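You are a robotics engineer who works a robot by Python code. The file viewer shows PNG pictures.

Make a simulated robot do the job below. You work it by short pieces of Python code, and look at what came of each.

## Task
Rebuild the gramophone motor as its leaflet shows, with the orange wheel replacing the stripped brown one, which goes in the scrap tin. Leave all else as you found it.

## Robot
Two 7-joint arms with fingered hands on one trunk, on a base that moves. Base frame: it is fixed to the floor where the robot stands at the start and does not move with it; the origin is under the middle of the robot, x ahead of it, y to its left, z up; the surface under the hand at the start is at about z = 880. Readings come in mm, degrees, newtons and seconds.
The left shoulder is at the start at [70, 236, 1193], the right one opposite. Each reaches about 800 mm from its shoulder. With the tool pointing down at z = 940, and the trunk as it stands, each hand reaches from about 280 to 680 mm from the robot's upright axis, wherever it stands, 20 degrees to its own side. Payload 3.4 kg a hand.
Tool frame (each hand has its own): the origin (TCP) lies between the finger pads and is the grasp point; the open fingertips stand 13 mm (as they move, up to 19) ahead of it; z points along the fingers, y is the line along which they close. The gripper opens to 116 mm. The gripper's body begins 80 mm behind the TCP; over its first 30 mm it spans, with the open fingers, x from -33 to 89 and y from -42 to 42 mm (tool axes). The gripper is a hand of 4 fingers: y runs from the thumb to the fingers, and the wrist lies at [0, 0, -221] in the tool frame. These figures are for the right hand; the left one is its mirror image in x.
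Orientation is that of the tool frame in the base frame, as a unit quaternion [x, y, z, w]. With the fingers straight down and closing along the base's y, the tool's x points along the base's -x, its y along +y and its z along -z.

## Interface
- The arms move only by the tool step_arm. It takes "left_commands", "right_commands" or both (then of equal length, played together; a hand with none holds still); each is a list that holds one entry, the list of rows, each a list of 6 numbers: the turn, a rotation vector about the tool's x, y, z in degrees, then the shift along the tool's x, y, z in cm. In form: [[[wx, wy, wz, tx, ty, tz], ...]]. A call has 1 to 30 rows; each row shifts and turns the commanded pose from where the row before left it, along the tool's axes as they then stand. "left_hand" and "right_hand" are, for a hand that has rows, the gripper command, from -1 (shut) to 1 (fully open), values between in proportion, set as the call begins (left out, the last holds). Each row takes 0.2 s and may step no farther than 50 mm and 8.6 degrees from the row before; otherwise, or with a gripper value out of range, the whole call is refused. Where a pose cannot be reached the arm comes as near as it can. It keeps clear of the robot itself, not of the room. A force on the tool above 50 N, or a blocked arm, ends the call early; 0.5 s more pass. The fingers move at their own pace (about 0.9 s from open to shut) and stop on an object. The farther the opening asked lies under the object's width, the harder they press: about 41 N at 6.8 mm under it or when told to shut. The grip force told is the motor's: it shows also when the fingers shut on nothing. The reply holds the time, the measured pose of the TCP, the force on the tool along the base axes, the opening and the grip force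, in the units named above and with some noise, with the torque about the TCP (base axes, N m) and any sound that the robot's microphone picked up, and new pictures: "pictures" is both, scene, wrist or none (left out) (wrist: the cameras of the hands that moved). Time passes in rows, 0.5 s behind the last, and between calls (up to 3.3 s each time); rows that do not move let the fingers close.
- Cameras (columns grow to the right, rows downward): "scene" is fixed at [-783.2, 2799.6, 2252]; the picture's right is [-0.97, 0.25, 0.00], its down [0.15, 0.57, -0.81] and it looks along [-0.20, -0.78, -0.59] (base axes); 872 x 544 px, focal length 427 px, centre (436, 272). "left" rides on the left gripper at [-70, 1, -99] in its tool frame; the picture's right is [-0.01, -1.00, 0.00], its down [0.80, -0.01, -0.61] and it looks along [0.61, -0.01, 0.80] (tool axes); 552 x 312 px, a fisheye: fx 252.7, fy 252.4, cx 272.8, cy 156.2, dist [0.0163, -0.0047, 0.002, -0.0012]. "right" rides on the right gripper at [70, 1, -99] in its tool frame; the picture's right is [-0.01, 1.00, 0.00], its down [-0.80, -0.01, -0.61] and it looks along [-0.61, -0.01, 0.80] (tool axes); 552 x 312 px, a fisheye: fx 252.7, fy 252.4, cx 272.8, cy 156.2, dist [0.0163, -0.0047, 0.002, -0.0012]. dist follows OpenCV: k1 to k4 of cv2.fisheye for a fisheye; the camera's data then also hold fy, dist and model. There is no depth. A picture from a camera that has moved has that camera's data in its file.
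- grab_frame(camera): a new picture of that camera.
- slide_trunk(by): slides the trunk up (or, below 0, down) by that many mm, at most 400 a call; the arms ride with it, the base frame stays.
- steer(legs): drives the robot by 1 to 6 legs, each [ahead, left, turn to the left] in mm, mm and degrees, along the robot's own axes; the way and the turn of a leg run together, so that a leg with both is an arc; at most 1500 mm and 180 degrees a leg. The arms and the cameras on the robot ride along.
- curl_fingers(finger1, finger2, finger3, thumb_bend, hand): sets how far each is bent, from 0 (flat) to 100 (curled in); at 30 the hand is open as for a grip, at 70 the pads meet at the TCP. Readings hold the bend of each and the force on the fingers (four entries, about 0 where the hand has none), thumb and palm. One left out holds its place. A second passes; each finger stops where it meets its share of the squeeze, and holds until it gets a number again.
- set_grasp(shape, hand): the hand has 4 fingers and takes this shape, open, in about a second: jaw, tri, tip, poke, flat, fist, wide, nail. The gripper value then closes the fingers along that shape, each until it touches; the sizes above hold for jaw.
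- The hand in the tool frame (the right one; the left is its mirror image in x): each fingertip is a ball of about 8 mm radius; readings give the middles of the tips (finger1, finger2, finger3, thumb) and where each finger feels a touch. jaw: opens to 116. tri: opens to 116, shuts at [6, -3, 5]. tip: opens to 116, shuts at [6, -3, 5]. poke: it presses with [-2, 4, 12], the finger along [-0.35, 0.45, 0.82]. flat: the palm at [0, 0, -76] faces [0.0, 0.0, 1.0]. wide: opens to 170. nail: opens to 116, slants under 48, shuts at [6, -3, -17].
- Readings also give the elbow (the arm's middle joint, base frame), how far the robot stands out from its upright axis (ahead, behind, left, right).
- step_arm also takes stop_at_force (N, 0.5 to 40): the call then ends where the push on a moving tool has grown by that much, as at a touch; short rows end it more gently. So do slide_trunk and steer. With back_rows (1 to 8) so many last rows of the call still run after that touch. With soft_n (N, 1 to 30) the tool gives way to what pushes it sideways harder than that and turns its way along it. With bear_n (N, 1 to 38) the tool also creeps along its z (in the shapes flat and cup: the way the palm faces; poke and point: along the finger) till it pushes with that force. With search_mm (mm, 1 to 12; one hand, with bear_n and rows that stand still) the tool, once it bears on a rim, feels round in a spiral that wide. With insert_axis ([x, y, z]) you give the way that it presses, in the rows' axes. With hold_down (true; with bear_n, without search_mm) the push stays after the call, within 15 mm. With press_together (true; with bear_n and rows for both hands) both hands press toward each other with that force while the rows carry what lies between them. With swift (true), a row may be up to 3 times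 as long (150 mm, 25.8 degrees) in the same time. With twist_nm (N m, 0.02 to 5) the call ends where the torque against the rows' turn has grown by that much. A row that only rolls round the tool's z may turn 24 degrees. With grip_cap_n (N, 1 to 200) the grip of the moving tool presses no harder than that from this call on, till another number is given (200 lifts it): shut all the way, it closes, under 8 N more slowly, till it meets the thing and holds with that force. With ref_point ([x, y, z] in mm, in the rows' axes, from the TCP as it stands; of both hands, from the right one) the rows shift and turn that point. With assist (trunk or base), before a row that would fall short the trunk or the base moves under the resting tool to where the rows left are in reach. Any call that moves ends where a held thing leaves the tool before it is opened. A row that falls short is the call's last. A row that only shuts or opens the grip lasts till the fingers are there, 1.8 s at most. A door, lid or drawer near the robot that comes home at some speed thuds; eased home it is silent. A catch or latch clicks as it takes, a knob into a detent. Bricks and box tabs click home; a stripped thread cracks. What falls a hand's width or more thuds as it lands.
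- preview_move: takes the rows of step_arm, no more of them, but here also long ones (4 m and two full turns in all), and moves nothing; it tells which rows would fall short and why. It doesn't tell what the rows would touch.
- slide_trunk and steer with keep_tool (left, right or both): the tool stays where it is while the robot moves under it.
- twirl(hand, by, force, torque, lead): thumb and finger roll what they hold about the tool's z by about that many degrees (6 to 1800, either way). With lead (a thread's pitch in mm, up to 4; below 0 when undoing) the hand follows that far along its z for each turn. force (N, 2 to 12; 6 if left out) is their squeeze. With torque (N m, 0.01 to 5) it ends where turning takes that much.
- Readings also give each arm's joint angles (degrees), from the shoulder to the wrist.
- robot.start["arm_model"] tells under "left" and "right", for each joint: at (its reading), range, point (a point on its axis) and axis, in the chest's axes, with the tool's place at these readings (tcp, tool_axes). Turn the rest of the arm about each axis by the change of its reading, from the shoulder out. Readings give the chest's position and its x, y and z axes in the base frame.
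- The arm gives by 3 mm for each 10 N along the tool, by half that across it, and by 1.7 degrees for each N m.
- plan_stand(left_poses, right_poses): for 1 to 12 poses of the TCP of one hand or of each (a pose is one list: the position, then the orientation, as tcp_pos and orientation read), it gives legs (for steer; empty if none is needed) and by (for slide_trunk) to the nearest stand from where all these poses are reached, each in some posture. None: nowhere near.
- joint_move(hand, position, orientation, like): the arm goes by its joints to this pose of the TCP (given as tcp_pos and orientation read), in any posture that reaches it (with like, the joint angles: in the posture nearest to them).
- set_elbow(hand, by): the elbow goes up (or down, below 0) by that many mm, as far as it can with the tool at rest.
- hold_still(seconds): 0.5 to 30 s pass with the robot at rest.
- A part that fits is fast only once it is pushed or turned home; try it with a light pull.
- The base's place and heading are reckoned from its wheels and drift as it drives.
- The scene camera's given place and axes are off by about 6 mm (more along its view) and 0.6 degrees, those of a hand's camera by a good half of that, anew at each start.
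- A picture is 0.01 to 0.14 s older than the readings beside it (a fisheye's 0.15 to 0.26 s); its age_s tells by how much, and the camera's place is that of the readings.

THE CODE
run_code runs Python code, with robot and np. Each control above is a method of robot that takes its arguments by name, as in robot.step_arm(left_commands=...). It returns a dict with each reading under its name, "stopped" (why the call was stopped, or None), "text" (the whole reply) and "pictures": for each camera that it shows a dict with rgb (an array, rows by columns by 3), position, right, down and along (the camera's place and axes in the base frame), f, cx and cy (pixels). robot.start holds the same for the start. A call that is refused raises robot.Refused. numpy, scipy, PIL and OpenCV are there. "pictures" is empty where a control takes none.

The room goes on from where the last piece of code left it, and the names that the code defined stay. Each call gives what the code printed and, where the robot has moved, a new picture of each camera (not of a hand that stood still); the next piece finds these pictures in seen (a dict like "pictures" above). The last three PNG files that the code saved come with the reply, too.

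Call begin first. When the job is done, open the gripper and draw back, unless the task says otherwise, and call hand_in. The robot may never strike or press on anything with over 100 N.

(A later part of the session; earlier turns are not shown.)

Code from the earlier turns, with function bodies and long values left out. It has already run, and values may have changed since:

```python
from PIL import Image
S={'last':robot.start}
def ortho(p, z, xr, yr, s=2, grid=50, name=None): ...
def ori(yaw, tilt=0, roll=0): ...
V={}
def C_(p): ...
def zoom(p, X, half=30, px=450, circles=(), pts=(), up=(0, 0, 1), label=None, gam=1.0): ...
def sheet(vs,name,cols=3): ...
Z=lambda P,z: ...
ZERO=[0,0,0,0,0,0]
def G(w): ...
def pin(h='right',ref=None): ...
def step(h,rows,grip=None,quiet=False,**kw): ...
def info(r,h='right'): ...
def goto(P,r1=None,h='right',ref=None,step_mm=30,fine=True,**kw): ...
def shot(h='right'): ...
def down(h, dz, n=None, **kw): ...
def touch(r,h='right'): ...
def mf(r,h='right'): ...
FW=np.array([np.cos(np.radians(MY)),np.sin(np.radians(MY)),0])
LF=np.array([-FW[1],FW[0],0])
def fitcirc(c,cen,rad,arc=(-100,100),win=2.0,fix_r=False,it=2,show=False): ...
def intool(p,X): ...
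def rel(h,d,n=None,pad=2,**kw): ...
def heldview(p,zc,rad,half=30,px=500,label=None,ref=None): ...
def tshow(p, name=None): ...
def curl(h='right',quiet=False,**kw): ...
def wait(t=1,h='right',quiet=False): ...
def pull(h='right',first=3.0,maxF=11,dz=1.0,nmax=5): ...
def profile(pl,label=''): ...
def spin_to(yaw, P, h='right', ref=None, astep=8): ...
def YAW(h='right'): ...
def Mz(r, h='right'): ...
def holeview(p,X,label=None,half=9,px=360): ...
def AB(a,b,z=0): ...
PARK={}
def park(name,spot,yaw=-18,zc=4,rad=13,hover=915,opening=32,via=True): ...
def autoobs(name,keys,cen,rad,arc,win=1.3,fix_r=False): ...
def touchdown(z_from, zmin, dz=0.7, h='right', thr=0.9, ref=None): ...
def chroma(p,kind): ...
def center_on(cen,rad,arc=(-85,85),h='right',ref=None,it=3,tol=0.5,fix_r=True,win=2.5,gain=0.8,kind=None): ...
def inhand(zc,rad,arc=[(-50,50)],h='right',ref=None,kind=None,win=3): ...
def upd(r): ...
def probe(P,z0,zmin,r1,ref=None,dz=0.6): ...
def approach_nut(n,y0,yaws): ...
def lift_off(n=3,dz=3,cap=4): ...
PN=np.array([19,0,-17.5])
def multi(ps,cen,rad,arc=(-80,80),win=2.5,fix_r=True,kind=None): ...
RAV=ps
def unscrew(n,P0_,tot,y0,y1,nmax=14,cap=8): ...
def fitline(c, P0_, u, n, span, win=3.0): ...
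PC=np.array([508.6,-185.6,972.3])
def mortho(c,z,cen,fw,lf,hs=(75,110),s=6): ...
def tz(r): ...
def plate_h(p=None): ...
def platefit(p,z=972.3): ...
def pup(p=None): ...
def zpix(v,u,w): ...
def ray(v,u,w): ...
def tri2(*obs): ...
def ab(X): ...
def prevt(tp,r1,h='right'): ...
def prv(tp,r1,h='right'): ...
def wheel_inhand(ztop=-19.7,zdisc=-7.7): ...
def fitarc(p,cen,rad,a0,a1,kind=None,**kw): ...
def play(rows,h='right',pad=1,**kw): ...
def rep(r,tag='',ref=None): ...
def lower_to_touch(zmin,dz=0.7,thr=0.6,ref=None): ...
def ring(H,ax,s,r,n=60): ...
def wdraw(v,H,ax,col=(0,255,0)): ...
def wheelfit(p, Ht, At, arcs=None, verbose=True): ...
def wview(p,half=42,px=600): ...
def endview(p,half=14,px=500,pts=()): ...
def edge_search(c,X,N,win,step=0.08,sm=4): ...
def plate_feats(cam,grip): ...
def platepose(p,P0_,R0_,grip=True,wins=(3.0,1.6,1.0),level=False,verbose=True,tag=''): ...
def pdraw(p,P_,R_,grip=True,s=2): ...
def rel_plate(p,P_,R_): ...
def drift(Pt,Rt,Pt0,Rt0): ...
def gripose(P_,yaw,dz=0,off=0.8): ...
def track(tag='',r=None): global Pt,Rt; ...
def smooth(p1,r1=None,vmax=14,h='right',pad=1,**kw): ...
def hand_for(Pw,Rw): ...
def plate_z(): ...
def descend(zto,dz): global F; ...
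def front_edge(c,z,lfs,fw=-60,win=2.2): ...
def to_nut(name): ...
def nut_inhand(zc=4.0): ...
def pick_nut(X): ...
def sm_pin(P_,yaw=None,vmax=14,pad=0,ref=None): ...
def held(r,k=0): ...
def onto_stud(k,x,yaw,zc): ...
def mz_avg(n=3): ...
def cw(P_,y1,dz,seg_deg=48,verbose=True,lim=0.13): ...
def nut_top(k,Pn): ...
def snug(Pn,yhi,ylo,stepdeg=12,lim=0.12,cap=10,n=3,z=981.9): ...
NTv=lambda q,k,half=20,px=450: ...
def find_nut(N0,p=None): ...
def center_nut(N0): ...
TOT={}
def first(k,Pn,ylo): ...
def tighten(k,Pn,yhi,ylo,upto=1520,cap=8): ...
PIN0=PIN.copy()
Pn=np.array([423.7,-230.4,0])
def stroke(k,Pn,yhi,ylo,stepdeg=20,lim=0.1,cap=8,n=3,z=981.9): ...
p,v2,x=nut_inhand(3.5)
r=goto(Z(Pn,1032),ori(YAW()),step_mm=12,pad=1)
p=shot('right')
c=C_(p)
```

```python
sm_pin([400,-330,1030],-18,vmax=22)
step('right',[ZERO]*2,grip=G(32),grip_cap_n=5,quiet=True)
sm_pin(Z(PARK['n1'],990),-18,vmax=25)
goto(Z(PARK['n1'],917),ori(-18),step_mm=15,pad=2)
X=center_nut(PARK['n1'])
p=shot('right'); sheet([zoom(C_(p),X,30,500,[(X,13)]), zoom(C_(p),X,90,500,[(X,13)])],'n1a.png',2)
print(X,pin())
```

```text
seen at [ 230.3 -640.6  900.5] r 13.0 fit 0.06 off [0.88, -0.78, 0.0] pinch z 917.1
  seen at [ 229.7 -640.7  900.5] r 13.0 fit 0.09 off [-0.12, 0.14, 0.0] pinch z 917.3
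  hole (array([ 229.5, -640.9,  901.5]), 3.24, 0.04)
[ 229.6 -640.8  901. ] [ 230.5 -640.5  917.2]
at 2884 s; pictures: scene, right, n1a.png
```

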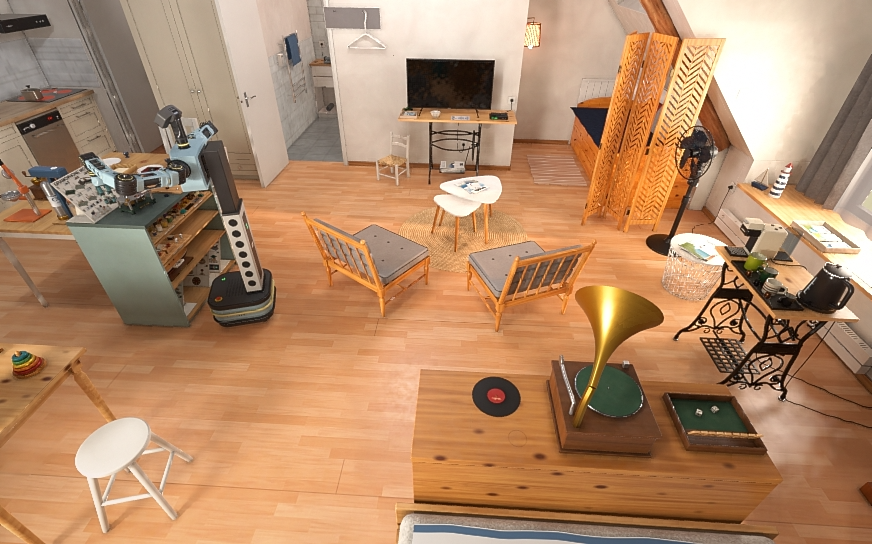

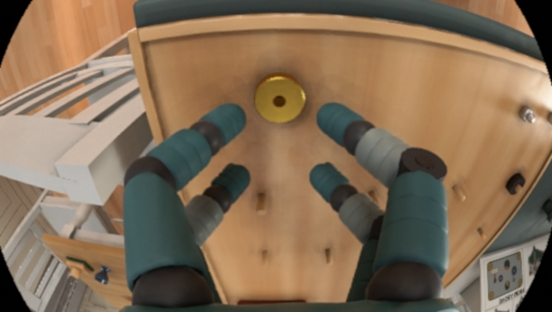

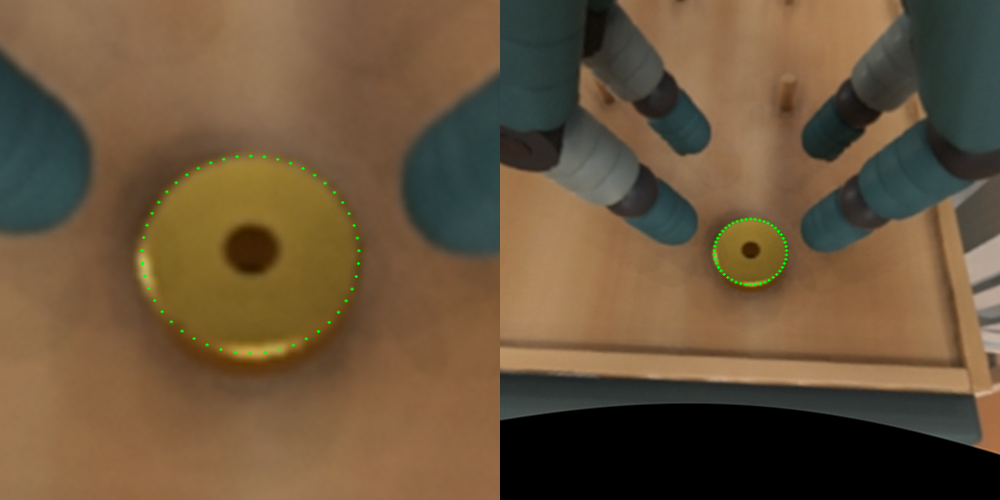

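```python
vs,zc=pick_nut(X+[0.4,0,0]); sheet(vs,'n1b.png',4); print(zc)
```

```text
touch at [ 229.4 -640.6  897.5] [-0.  -0.3  2.2] [0.1, 0.9, 0.0, 0.0, 1.2, 0.0] [None, [-18.9, 26.0, 13.4], None, [22.3, -26.1, 14.0]]
  hole in tool [18.76, -0.26, 0.99] 3.26 0.05 rim [18.53, -0.03, 1.99] ff [0.2, 1.5, 1.0, 0.1, 0.0] [[-17.5, 26.5, 15.0], [-17.8, -27.0, 13.6]]
shut [ 229.4 -640.6  897.5] F [0.1 0.5 2.1] ff [4.5, 0.0, 0.1, 0.0, 4.5] [[18.4, 10.2, 3.8], [19.4, -14.1, 5.6]]
  hole in tool [18.68, -0.97, 1.0] 3.26 0.05 rim [18.28, -0.77, 2.0] ff [4.6, 0.1, 0.1, 0.1, 4.5] [[17.5, 10.6, 4.0], [19.6, -14.5, 5.5]]
  hole in tool [18.97, -1.09, 1.0] 3.24 0.05 rim [18.52, -0.87, 2.0] ff [4.6, 0.0, 0.0, 0.0, 4.6] [[18.0, 12.0, 4.9], [19.0, -12.4, 3.7]]
  hole in tool [18.96, -0.49, 0.99] 3.24 0.05 rim [18.63, -0.5, 2.0] ff [4.6, 0.0, 0.0, 0.0, 4.6] [[18.0, 12.3, 4.6], [19.0, -13.0, 4.0]]
4.006196256938324
at 2898 s; pictures: scene, right, n1b.png
```

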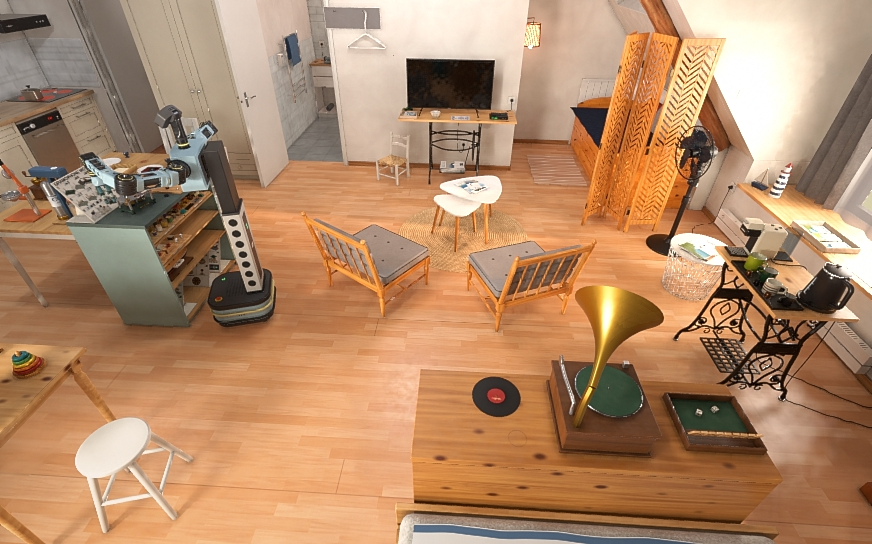

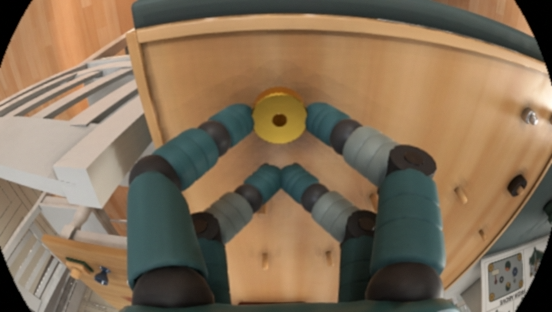

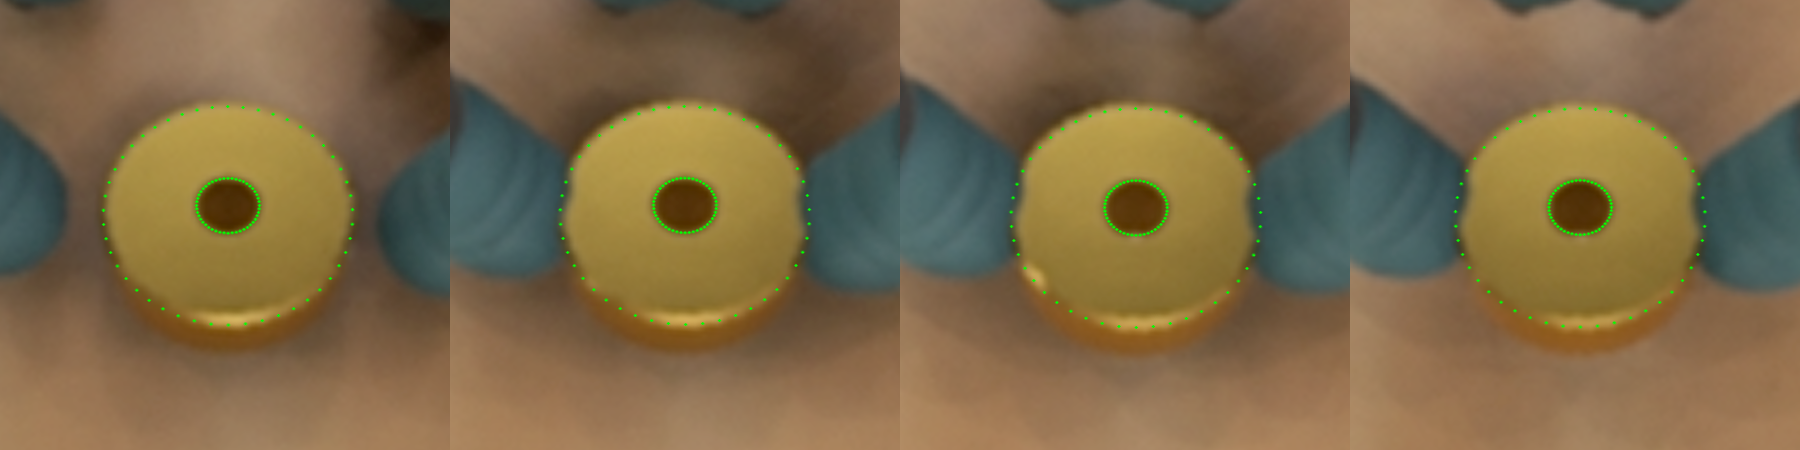

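```python
r=sm_pin([335,-440,955],0); held(r)
r=sm_pin([430,-290,1036],20); held(r); rep(r,'carry')
r=sm_pin([560,-170,1036],90); held(r); rep(r,'carry'); print(r['right_joint angles'])
zc=3.3
vs=onto_stud('BL',[18.6,-0.5],100,zc); sheet(vs,'bl_a.png',3)
```

```text
carry [ 429.9 -289.7 1036. ] F [ 0.9 -0.8 -0.5] ff [4.4, 0.1, 0.1, 0.0, 4.5] [[18.1, 12.6, 5.3], [18.0, -13.5, 4.8]]
carry [ 559.9 -169.9 1036. ] F [ 0.1 -0.5 -1.1] ff [4.3, 0.1, 0.0, 0.1, 4.3] [[17.7, 10.3, 4.4], [18.1, -13.9, 5.6]]
[86.8, 29.3, -82.8, 75.1, 85.7, -94.6, -134.5]
  hole in tool [18.98, -0.98, 1.7] 3.25 0.1 rim [18.66, -0.74, 2.7] ff [4.4, 0.0, 0.1, 0.1, 4.3] [[18.4, 11.2, 5.3], [18.4, -14.5, 4.9]]
   [ 593.7 -141.9  994.2] [-0.2  0.1 -0.1]
   [ 593.7 -141.8  993.1] [-0.1  0.2 -0.8]
   [ 593.8 -141.8  992.3] [ 0.  -0.3 -0.8]
   [ 593.7 -141.7  991.3] [ 0.3  0.2 -0.5]
   [ 593.7 -141.6  990.2] [ 0.5  0.  -0.5]
   [ 593.6 -141.6  989.1] [ 0.1  0.  -0.7]
   [ 593.5 -141.6  988.1] [ 0.5 -0.2 -0.6]
   [ 593.5 -141.6  987.1] [-0.1 -0.2 -0.4]
   [ 593.5 -141.6  986. ] [ 0.2 -0.3 -0.9]
   [ 593.6 -141.7  985. ] [-0.4 -0.1  0.4]
   [ 593.5 -141.7  984.2] [-0.4  0.5  1.1]
  hole in tool [18.61, -1.18, 1.7] 3.26 0.04 rim [18.5, -0.83, 2.7] ff [4.8, 0.1, 0.0, 0.0, 4.2] [[18.6, 11.1, 4.2], [17.6, -13.7, 5.2]]
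at 2927 s; pictures: scene, right, bl_a.png
```

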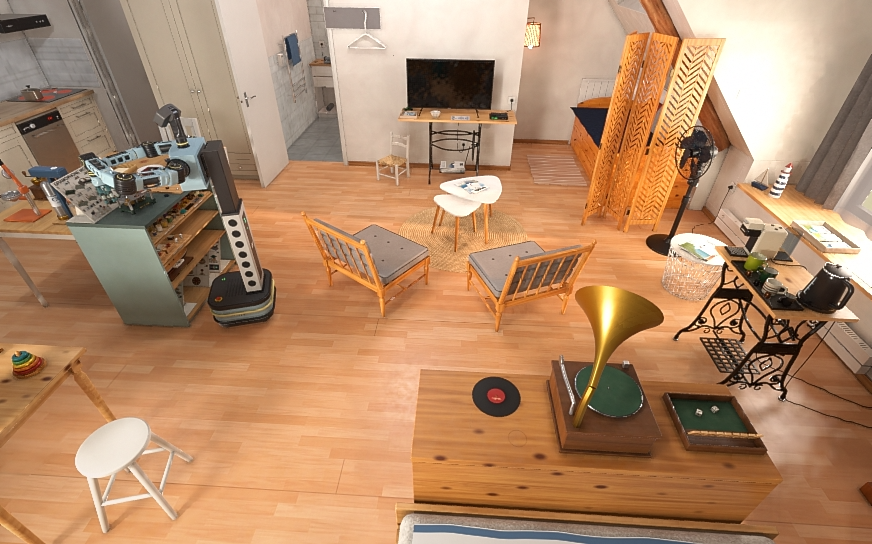

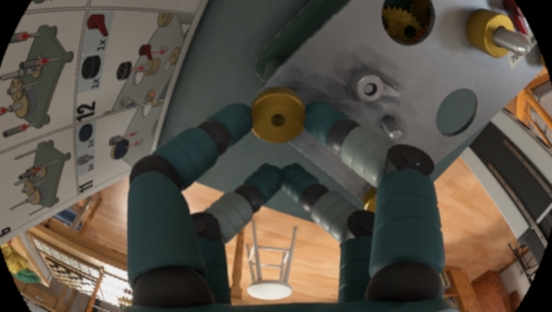

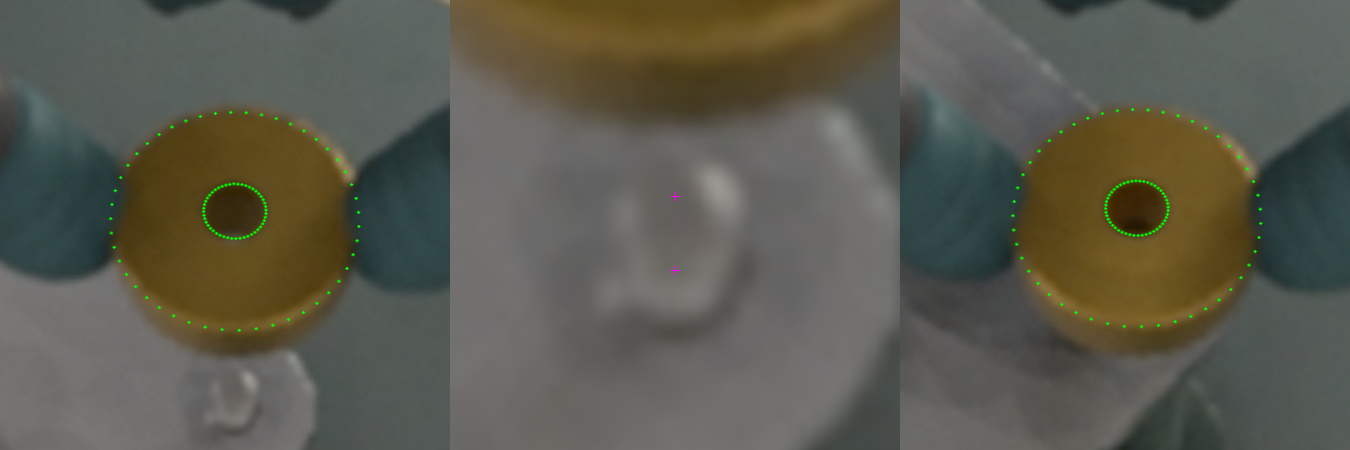

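```python
PIN=np.array([18.7,-1.0,5.0]); Pn=pin().copy(); Pn[2]=0; print(Pn)
try:
    ok=first('BL',Pn,-80)
finally:
    Pe=pin().copy(); PIN=PIN0.copy()
print(ok,Pe,S['last']['right_joint angles'])
Pn=np.array([593.6,-141.9,0])
if ok: tighten('BL',Pn,100,-80,upto=700)
p,v2,x=nut_inhand(6); sheet([v2],'bl_b.png',1)
```

```text
[ 593.5 -141.4    0. ]
55:0.01 10:0.03 -34:0.07 -79:0.02 [ 1.2 -0.4  0. ]
pull [ 1.5 -0.3 -1.6]
True [ 594.4 -141.6  983.8] [78.9, 22.0, -77.7, 58.5, 76.8, -91.4, 25.2]
BL top before 989.4 turned 360 F [ 1.4 -1.  -0.2] 9.0 7.5 55:0.01 10:0.06 -35:0.05 -80:0.03
BL top before 988.8 turned 540 F [ 2.7 -1.8  0.1] 8.6 6.6 54:0.03 10:0.09 -34:0.07 -80:0.04
BL top before 987.8 turned 720 F [ 0.6 -1.8  0.1] 6.9 7.4 54:0.05 9:0.03 -35:0.04 -80:0.04
  hole in tool [19.8, 0.58, -1.0] 3.2 0.05 rim [19.79, 0.4, 0.0] ff [6.7, 0.0, 0.0, 0.1, 7.2] [[17.9, 13.2, 4.5], [19.1, -11.6, 3.7]]
at 2993 s; pictures: scene, right, bl_b.png
```

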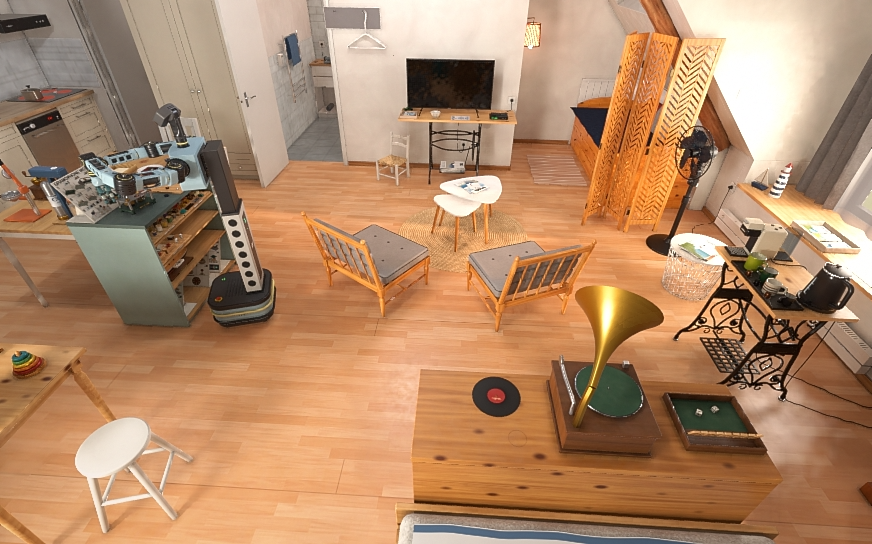

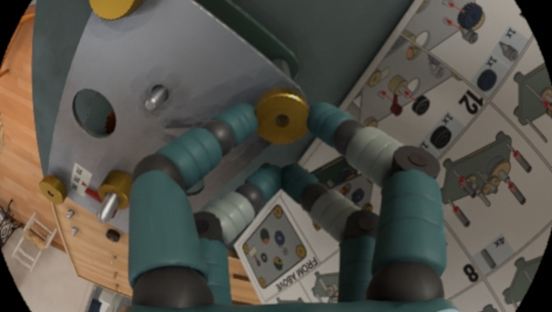

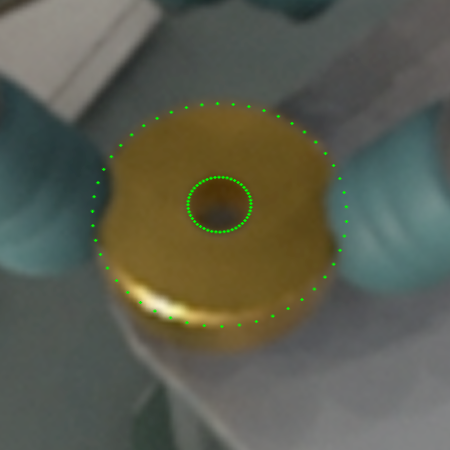

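```python
Pn=np.array([593.8,-142.1,0])
tighten('BL',Pn,100,-80,upto=1400)
p,v2,x=nut_inhand(3.5); sheet([v2],'bl_c.png',1)
```

```text
BL top before 988.3 turned 900 F [1.5 1.1 0.7] 8.5 7.2 54:-0.00 9:0.04 -35:0.04 -80:0.02
BL top before 988.6 turned 1080 F [ 2.4  1.6 -0.1] 9.2 6.0 54:-0.00 9:0.04 -35:0.02 -80:0.01
BL top before 986.8 turned 1260 F [ 3.4 -0.1 -0.3] 8.8 5.5 54:0.02 9:0.02 -35:0.04 -79:0.04
BL top before 987.3 turned 1440 F [ 1.1 -1.1 -0.1] 7.7 6.6 74:0.04 48:-0.02 22:0.04 -2:0.03 -28:0.03 -54:0.02 -79:0.01
  hole in tool [19.24, -0.65, 1.5] 1.91 0.05 rim [18.27, -0.62, 2.5] ff [7.7, 0.0, 0.0, 0.1, 6.7] [[18.0, 12.3, 4.2], [18.9, -14.0, 4.2]]
at 3066 s; pictures: scene, right, bl_c.png
```

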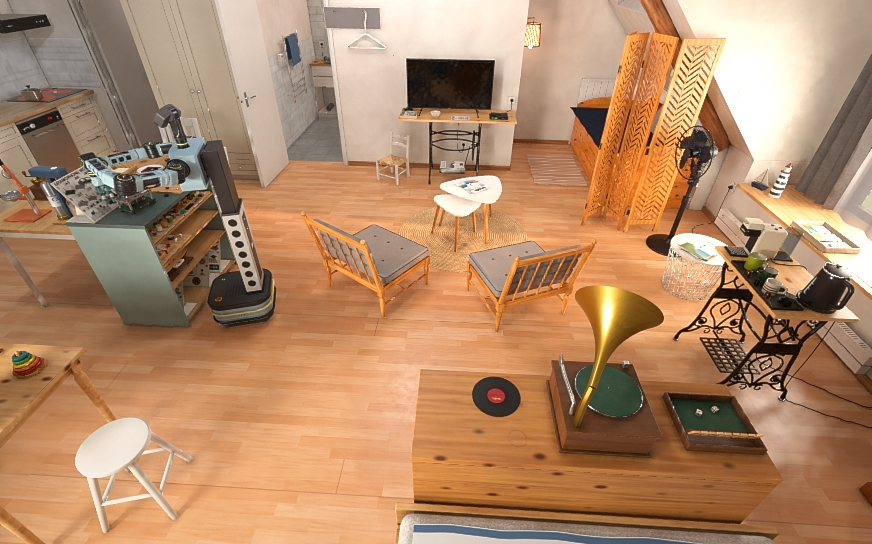

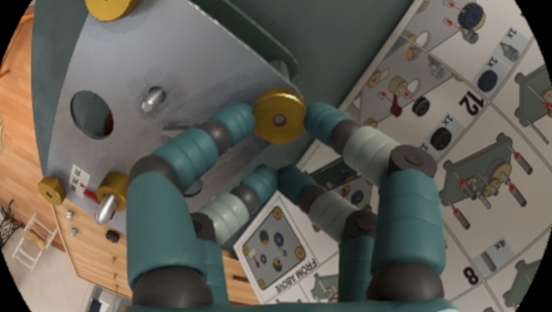

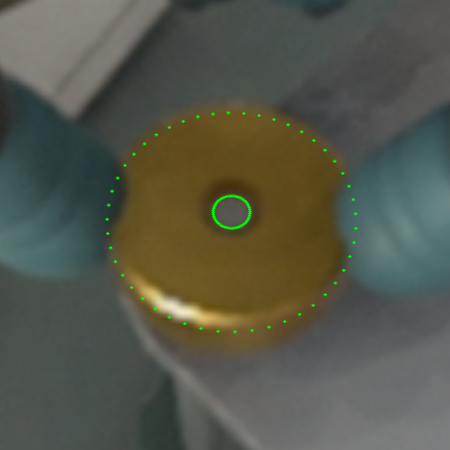

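```python
m=stroke('BL',Pn,100,-80,stepdeg=15,lim=0.07)
```

```text
BL free -0.001 85:0.039 70:0.053 55:0.068 40:0.092 [ 0.8  2.4 -0.3] [9.1, 0.1, 0.0, 0.0, 8.1] tot 1500
at 3089 s; pictures: scene, right
```

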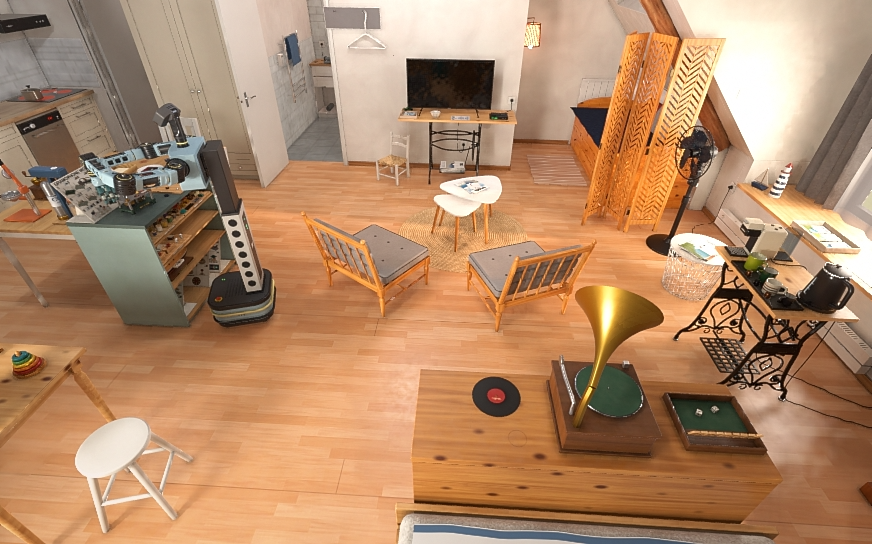

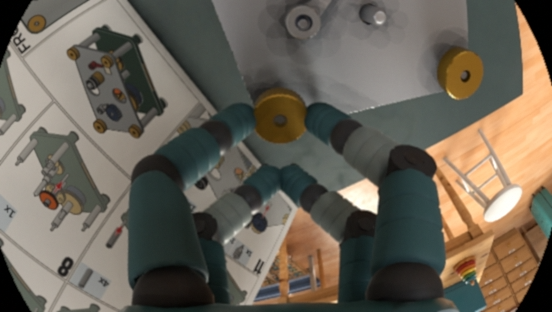

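```python
m=stroke('BL',Pn,40,0,stepdeg=8,lim=0.14,cap=13)
m=stroke('BL',Pn,40,16,stepdeg=8,lim=0.14,cap=14)
p,v2,x=nut_inhand(3.5); sheet([v2],'bl_d.png',1)
```

```text
BL free 0.005 32:0.038 24:0.046 16:0.090 8:0.094 0:0.139 [-0.6  2.4 -0.2] [13.3, 0.0, 0.0, 0.0, 11.7] tot 1540
BL free 0.019 32:0.119 24:0.136 16:0.153 [ 0.4 -0.6  0.3] [13.9, 0.1, 0.1, 0.1, 14.6] tot 1564
  hole in tool [18.1, 0.98, 1.5] 3.31 0.05 rim [17.47, 0.9, 2.5] ff [13.9, 0.0, 0.0, 0.0, 14.5] [[18.0, 12.7, 5.2], [18.8, -11.1, 4.3]]
at 3126 s; pictures: scene, right, bl_d.png
```

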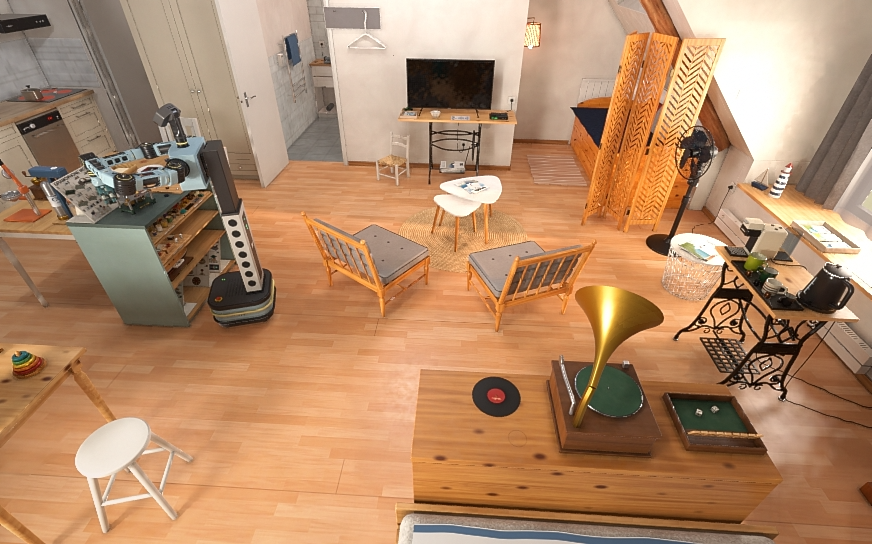

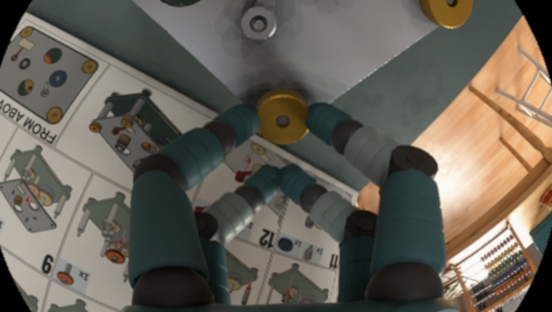

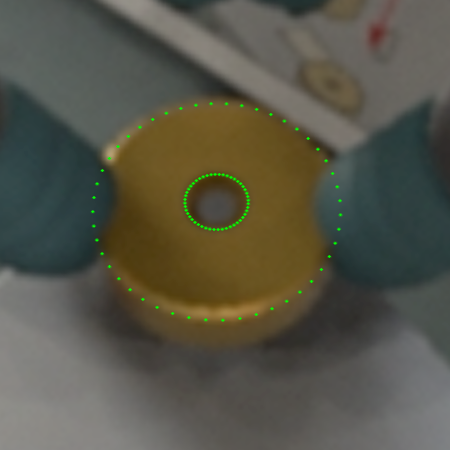

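```python
step('right',[ZERO]*3,grip=G(32),quiet=True)
r=goto(Z(Pn,985),ori(YAW()),pad=1); r=goto(Z(Pn,1030),ori(YAW()),step_mm=12,pad=1); rep(r,'up')
step('right',[ZERO]*4,grip=1,quiet=True)
ARB=np.array([530.8,-142.8,986.])
sm_pin([545,-140,1025],0,pad=2)
p1=shot('right'); c=C_(p1)
im1=mortho(c,975,[540,-148],FW,LF,hs=(45,45),s=8)
sm_pin([535,-128,1025],75,pad=2)
p2=shot('right'); c2=C_(p2)
im2=mortho(c2,975,[540,-148],FW,LF,hs=(45,45),s=8)
sheet([im1,im2],'arb_a.png',2)
print(type(V),len(V)); print(type(RAV), RAV.keys() if isinstance(RAV,dict) else len(RAV))
```

```text
up [ 594.  -142.1 1030. ] F [ 0.6  0.4 -0.1] ff [0.1, 0.1, 0.0, 0.0, 0.1] []
<class 'dict'> 88
<class 'list'> 3
at 3138 s; pictures: scene, right, arb_a.png
```

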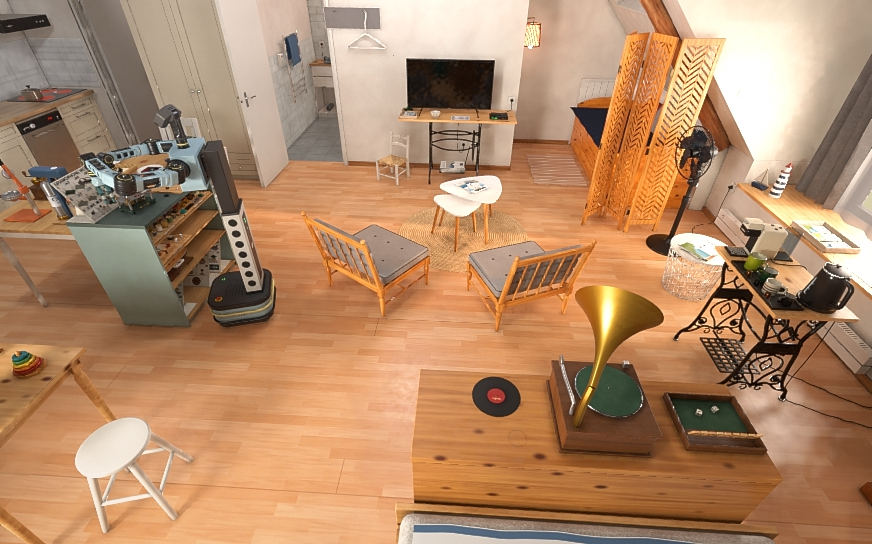

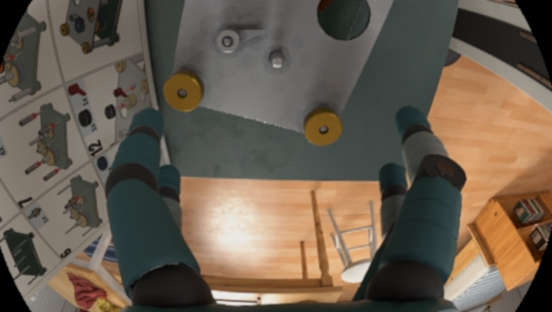

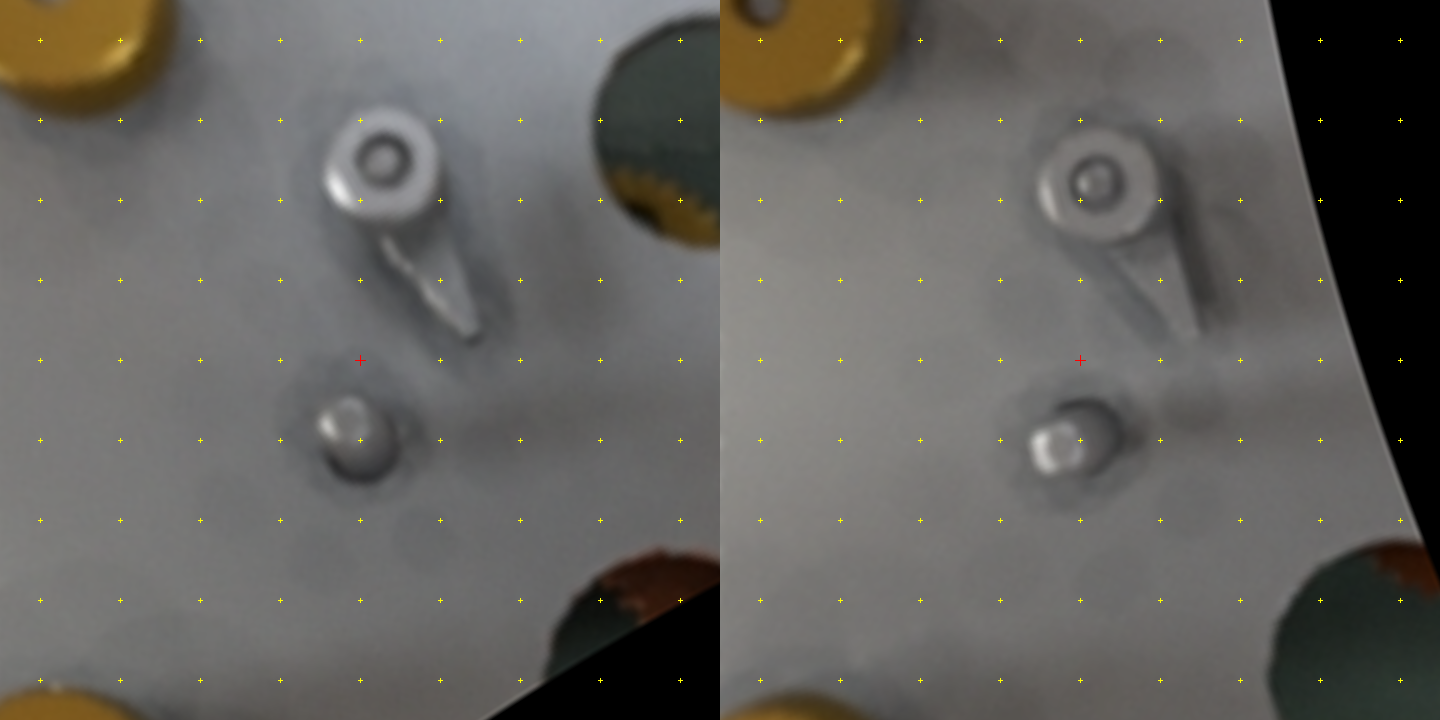

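```python
print([type(a) for a in RAV], [list(a.keys())[:20] if isinstance(a,dict) else None for a in RAV])
print(list(V.keys()))
ims=[]
for a in RAV:
    cc=C_(a) if 'tcp' in a else a
    ims.append(mortho(cc,978,[540,-148],FW,LF,hs=(45,45),s=6)); print(a['position'], a.get('tcp'))
ims.append(mortho(c,978,[540,-148],FW,LF,hs=(45,45),s=6))
sheet(ims,'arb_b.png',4)
```

```text
[<class 'dict'>, <class 'dict'>, <class 'dict'>] [['position', 'right', 'down', 'along', 'f', 'cx', 'cy', 'fy', 'dist', 'model', 'age_s', 'rgb', 'h', 'tcp', 'rot', 'tips', 'q', 'fk', 'raw'], ['position', 'right', 'down', 'along', 'f', 'cx', 'cy', 'fy', 'dist', 'model', 'age_s', 'rgb', 'h', 'tcp', 'rot', 'tips', 'q', 'fk', 'raw'], ['position', 'right', 'down', 'along', 'f', 'cx', 'cy', 'fy', 'dist', 'model', 'age_s', 'rgb', 'h', 'tcp', 'rot', 'tips', 'q', 'fk', 'raw']]
[0, 1, 2, 3, 5, 6, 7, 8, 9, 10, 'collar_up', 11, 'A1a', 'collar_peg', 'ptr0', 'ptr1', 'br58', 'br-30', 'br-150', 'pl0', 'plgrip', 'pl2h', 'pl2in', 'pl2grip', 'pl2l', 'pl2l20', 'pl2up', 'plpark0', 'plpark1', 'plpark2', 'plpark3', 'plpark4', 'open1', 'open2', 'open3', 'open4', 'br_td', 'brl3', 'brl8', 'brl12', 'post1', 'post2', 'tin1', 'tin2', 'tin3', 'post3', 'post4', 'or_td', 'or0', 'or1', 'drop1', 'drop2', 'drop3', 'drop4', 'inv1', 'inv2', 'inv3', 'lie1', 'lie2', 'lie3', 'rim0', 'rim1', 'rim2', 'rim3', 'rim4', 'rim5', 'v0', 'v1', 'v2', 'v3', 'v4', 'v5', 'v6', 'v7', 'v8', 'v9', 'v10', 'pg0', 'pg1', 'pg2', 'pg3', 'pl9', 'pl10', 'low1', 'low-45', 'low45', 'BRdone', 'FLdone']
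[ 507.1  -99.6 1113. ] [ 542.  -160.8 1013.8]
[ 488.  -169.1 1111.4] [ 549.2 -134.5 1012.2]
[ 557.  -187.9 1110.8] [ 522.4 -126.4 1011.7]
at 3138 s; pictures: none, as the robot has not moved
```

View /workdir/runs/start0/arb_b.png

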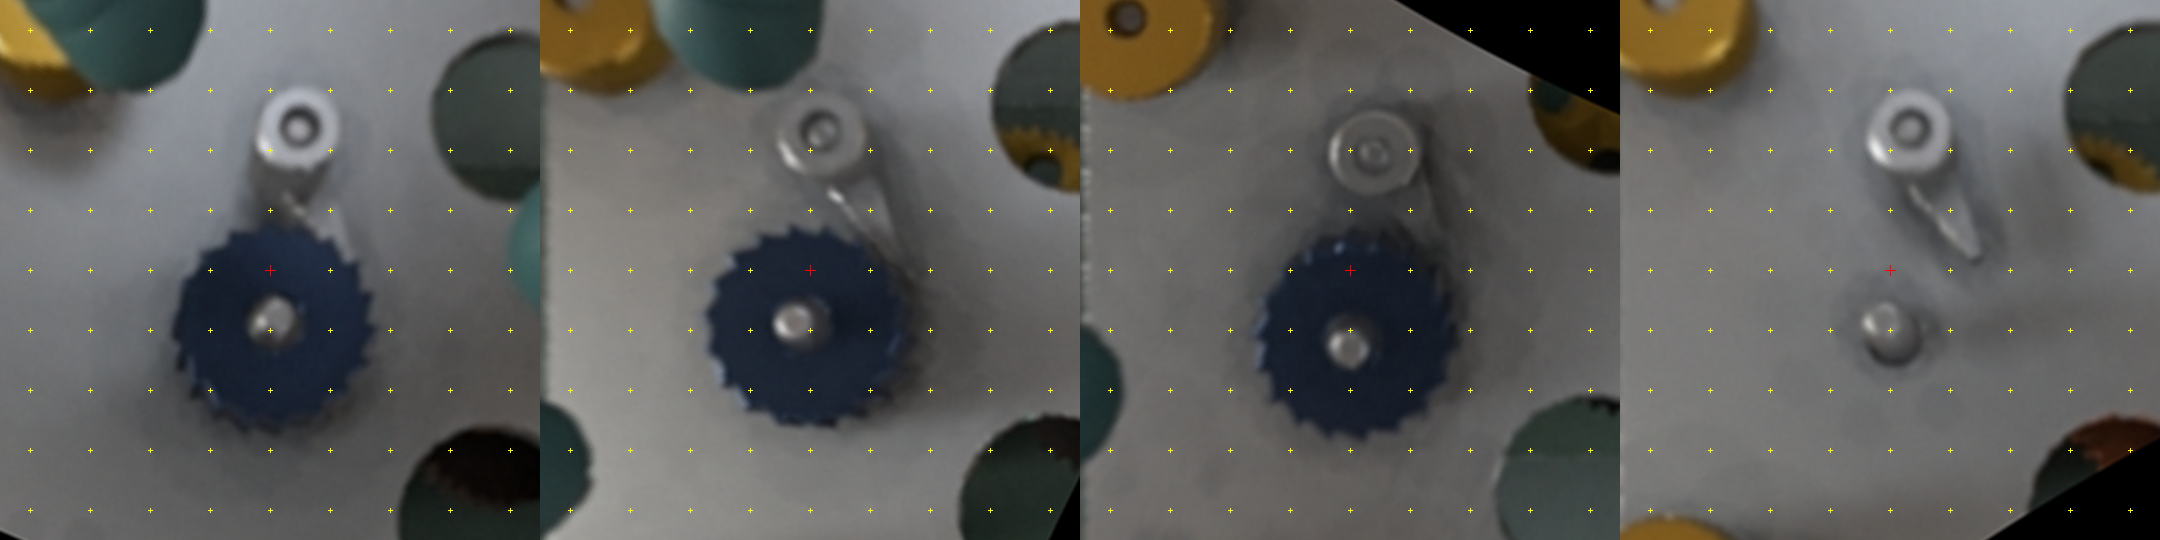

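```python
sm_pin([480,-220,1045],-10,vmax=20)
sm_pin(Z(PARK['ratchet'],1045),-90,vmax=20,pad=1)
r=upd(robot.set_grasp(shape='nail',hand='right'))
r=step('right',[ZERO]*6,grip=G(41),grip_cap_n=6,quiet=True); print(r['right_fingertips'],r['right_grip_width'],r['right_joint angles'])
p=shot('right'); c=C_(p)
Image.fromarray(ortho(c,885,(290,450),(-410,-230),s=5,grid=20)).save('rat_a.png')
```

```text
[[19.5, 27.0, -16.0], [-18.9, 25.7, -16.0], [-18.9, -27.2, -14.3], [19.3, -26.7, -15.4]] 40.7 [75.0, 87.5, -70.8, 127.0, 92.0, -93.4, 39.6]
at 3152 s; pictures: scene, right, rat_a.png
```

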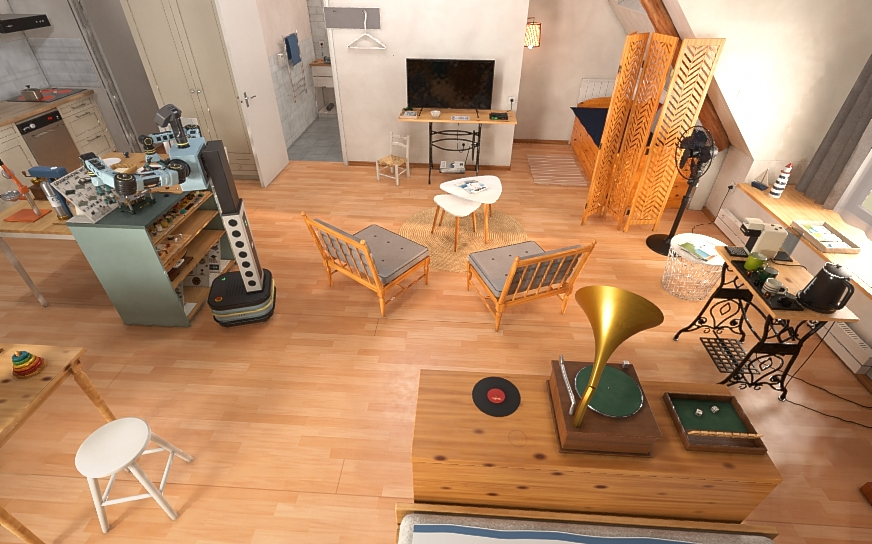

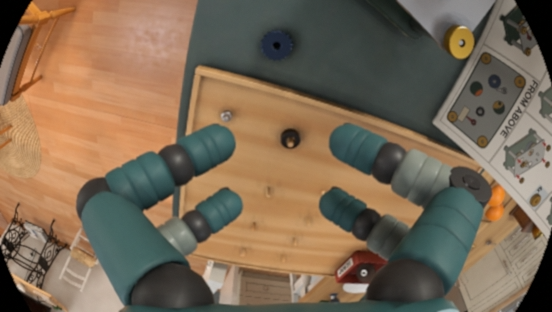

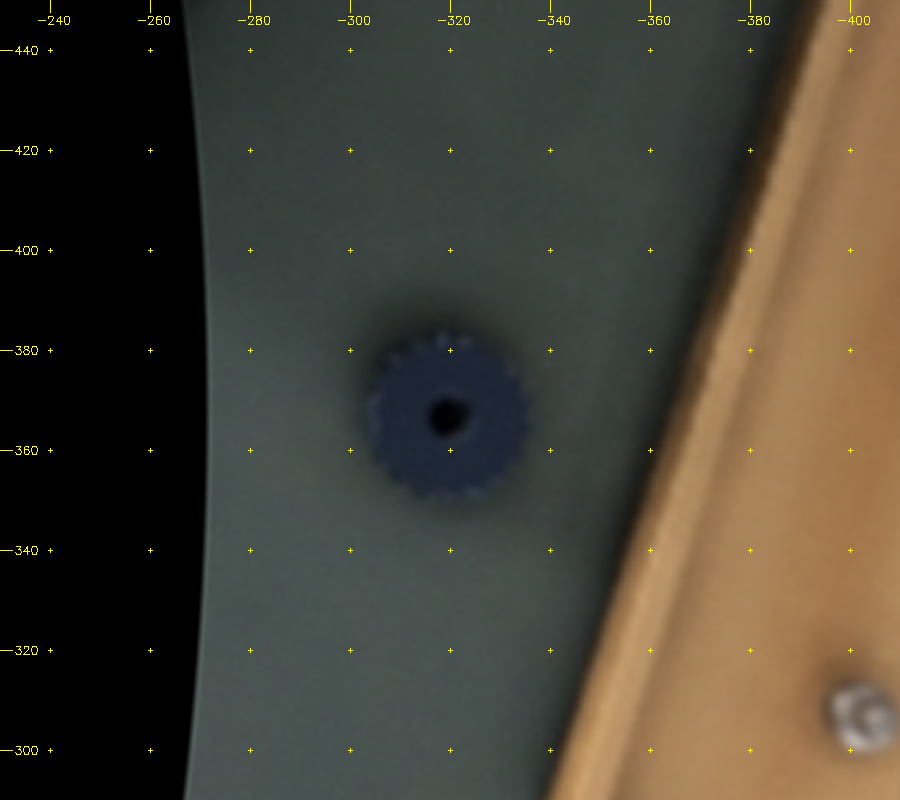

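```python
RT=np.array([366.3,-319.0,890.])
sm_pin(Z(RT,1040),72,vmax=20,pad=1)
goto(Z(RT,930),ori(72),ref=PN,step_mm=15,pad=2)
p=shot('right'); c=C_(p)
X,rr,e=fitcirc(c,RT,15.8,(-100,100),win=2.5); Hh=fitcirc(c,RT,4.3,(-180,176),win=2.0); print(X,rr,e,Hh)
sheet([zoom(c,X,22,600,gam=0.55),zoom(c,X,70,600,[(X,rr)],gam=0.7)],'rat_b.png',2); print(S['last']['right_joint angles'])
```

```text
[ 365.5 -318.6  890. ] 15.91 0.16 (array([ 365.8, -317.3,  890. ]), 4.09, 0.07)
[57.8, 76.9, -78.8, 122.4, 72.8, -76.9, -115.0]
at 3162 s; pictures: scene, right, rat_b.png
```

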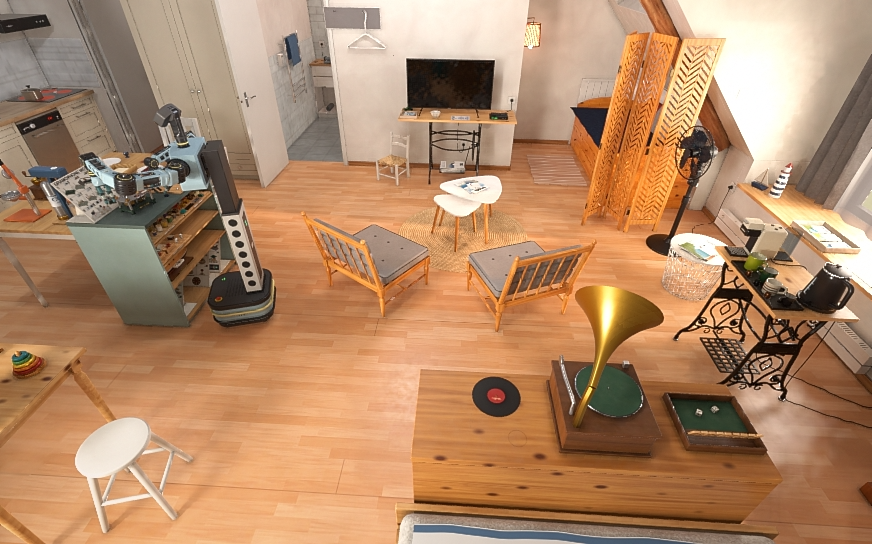

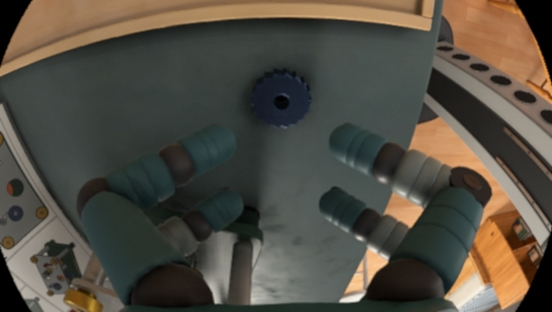

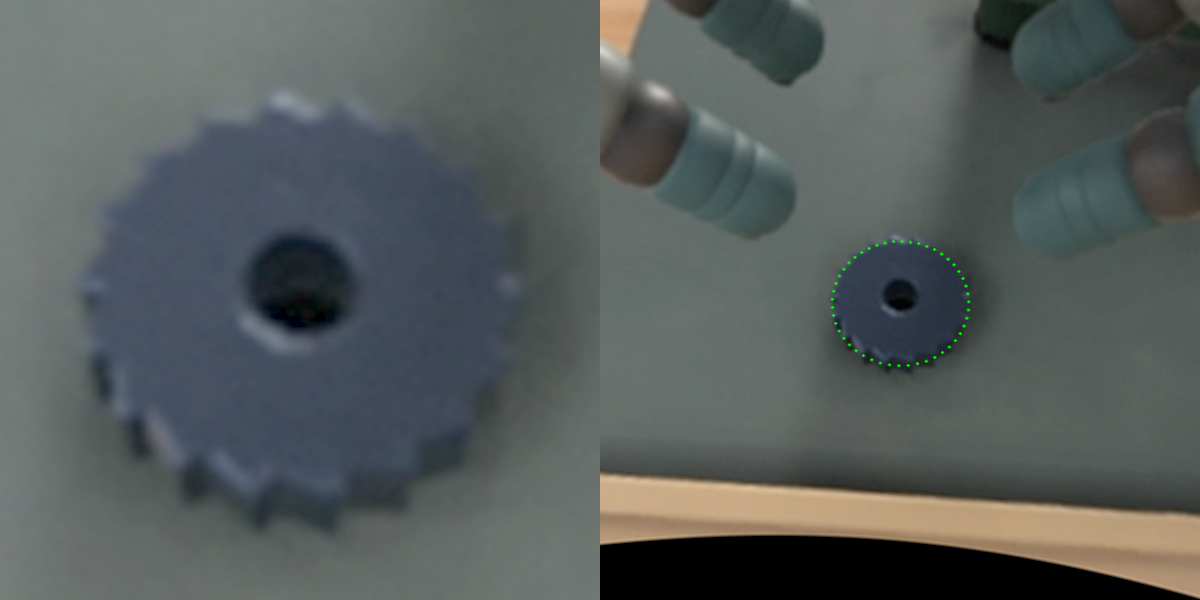

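```python
RT=np.array([365.7,-317.8,890.])
goto(Z(RT,903),ori(72),ref=PN,step_mm=8,pad=2)
p=shot('right'); c=C_(p)
X,rr,e=fitcirc(c,RT,15.8,[(-45,45)],win=2.5,fix_r=True); Hh=fitcirc(c,Z(RT,889.3),4.1,(-180,176),win=1.5); print(X,rr,e,Hh,intool(p,Hh[0]))
v0=zoom(c,RT,35,500,[(Hh[0],Hh[1]),(Z(Hh[0],890),16)],gam=0.6)
d=Hh[0]-(p['tcp']+p['rot'].apply(PN)); print(d)
goto(Z(RT+0.6*Z(d,0),896),ori(72),ref=PN,step_mm=4,pad=2)
touchdown(896,888,dz=0.6,thr=0.9,ref=PN)
p=shot('right'); c=C_(p); Hh=fitcirc(c,Z(RT,889.3),4.1,(-180,176),win=1.5); print(Hh,intool(p,Hh[0]),S['last']['right_fingertips'])
v1=zoom(c,RT,35,500,[(Hh[0],Hh[1]),(Z(Hh[0],890),16)],gam=0.6); sheet([v0,v1],'rat_c.png',2)
```

```text
[ 365.7 -317.8  890. ] 15.8 0.14 (array([ 366.1, -316.2,  889.3]), 4.18, 0.08) [17.  -0.4 -3.5]
[  1.    1.8 -14. ]
  touch at [ 366.2 -317.3  891. ] [ 0.3 -0.1  1.2] [0.1, 0.0, 0.9, 0.0, 0.2, 0.0] [None, None, [-17.6, -26.2, -6.5], None]
(array([ 365.7, -317. ,  889.3]), 4.24, 0.08) [ 18.4   0.2 -15.5] [[19.5, 27.0, -16.0], [-18.9, 25.7, -16.0], [-18.9, -27.2, -14.3], [19.3, -26.7, -15.4]]
at 3172 s; pictures: scene, right, rat_c.png
```

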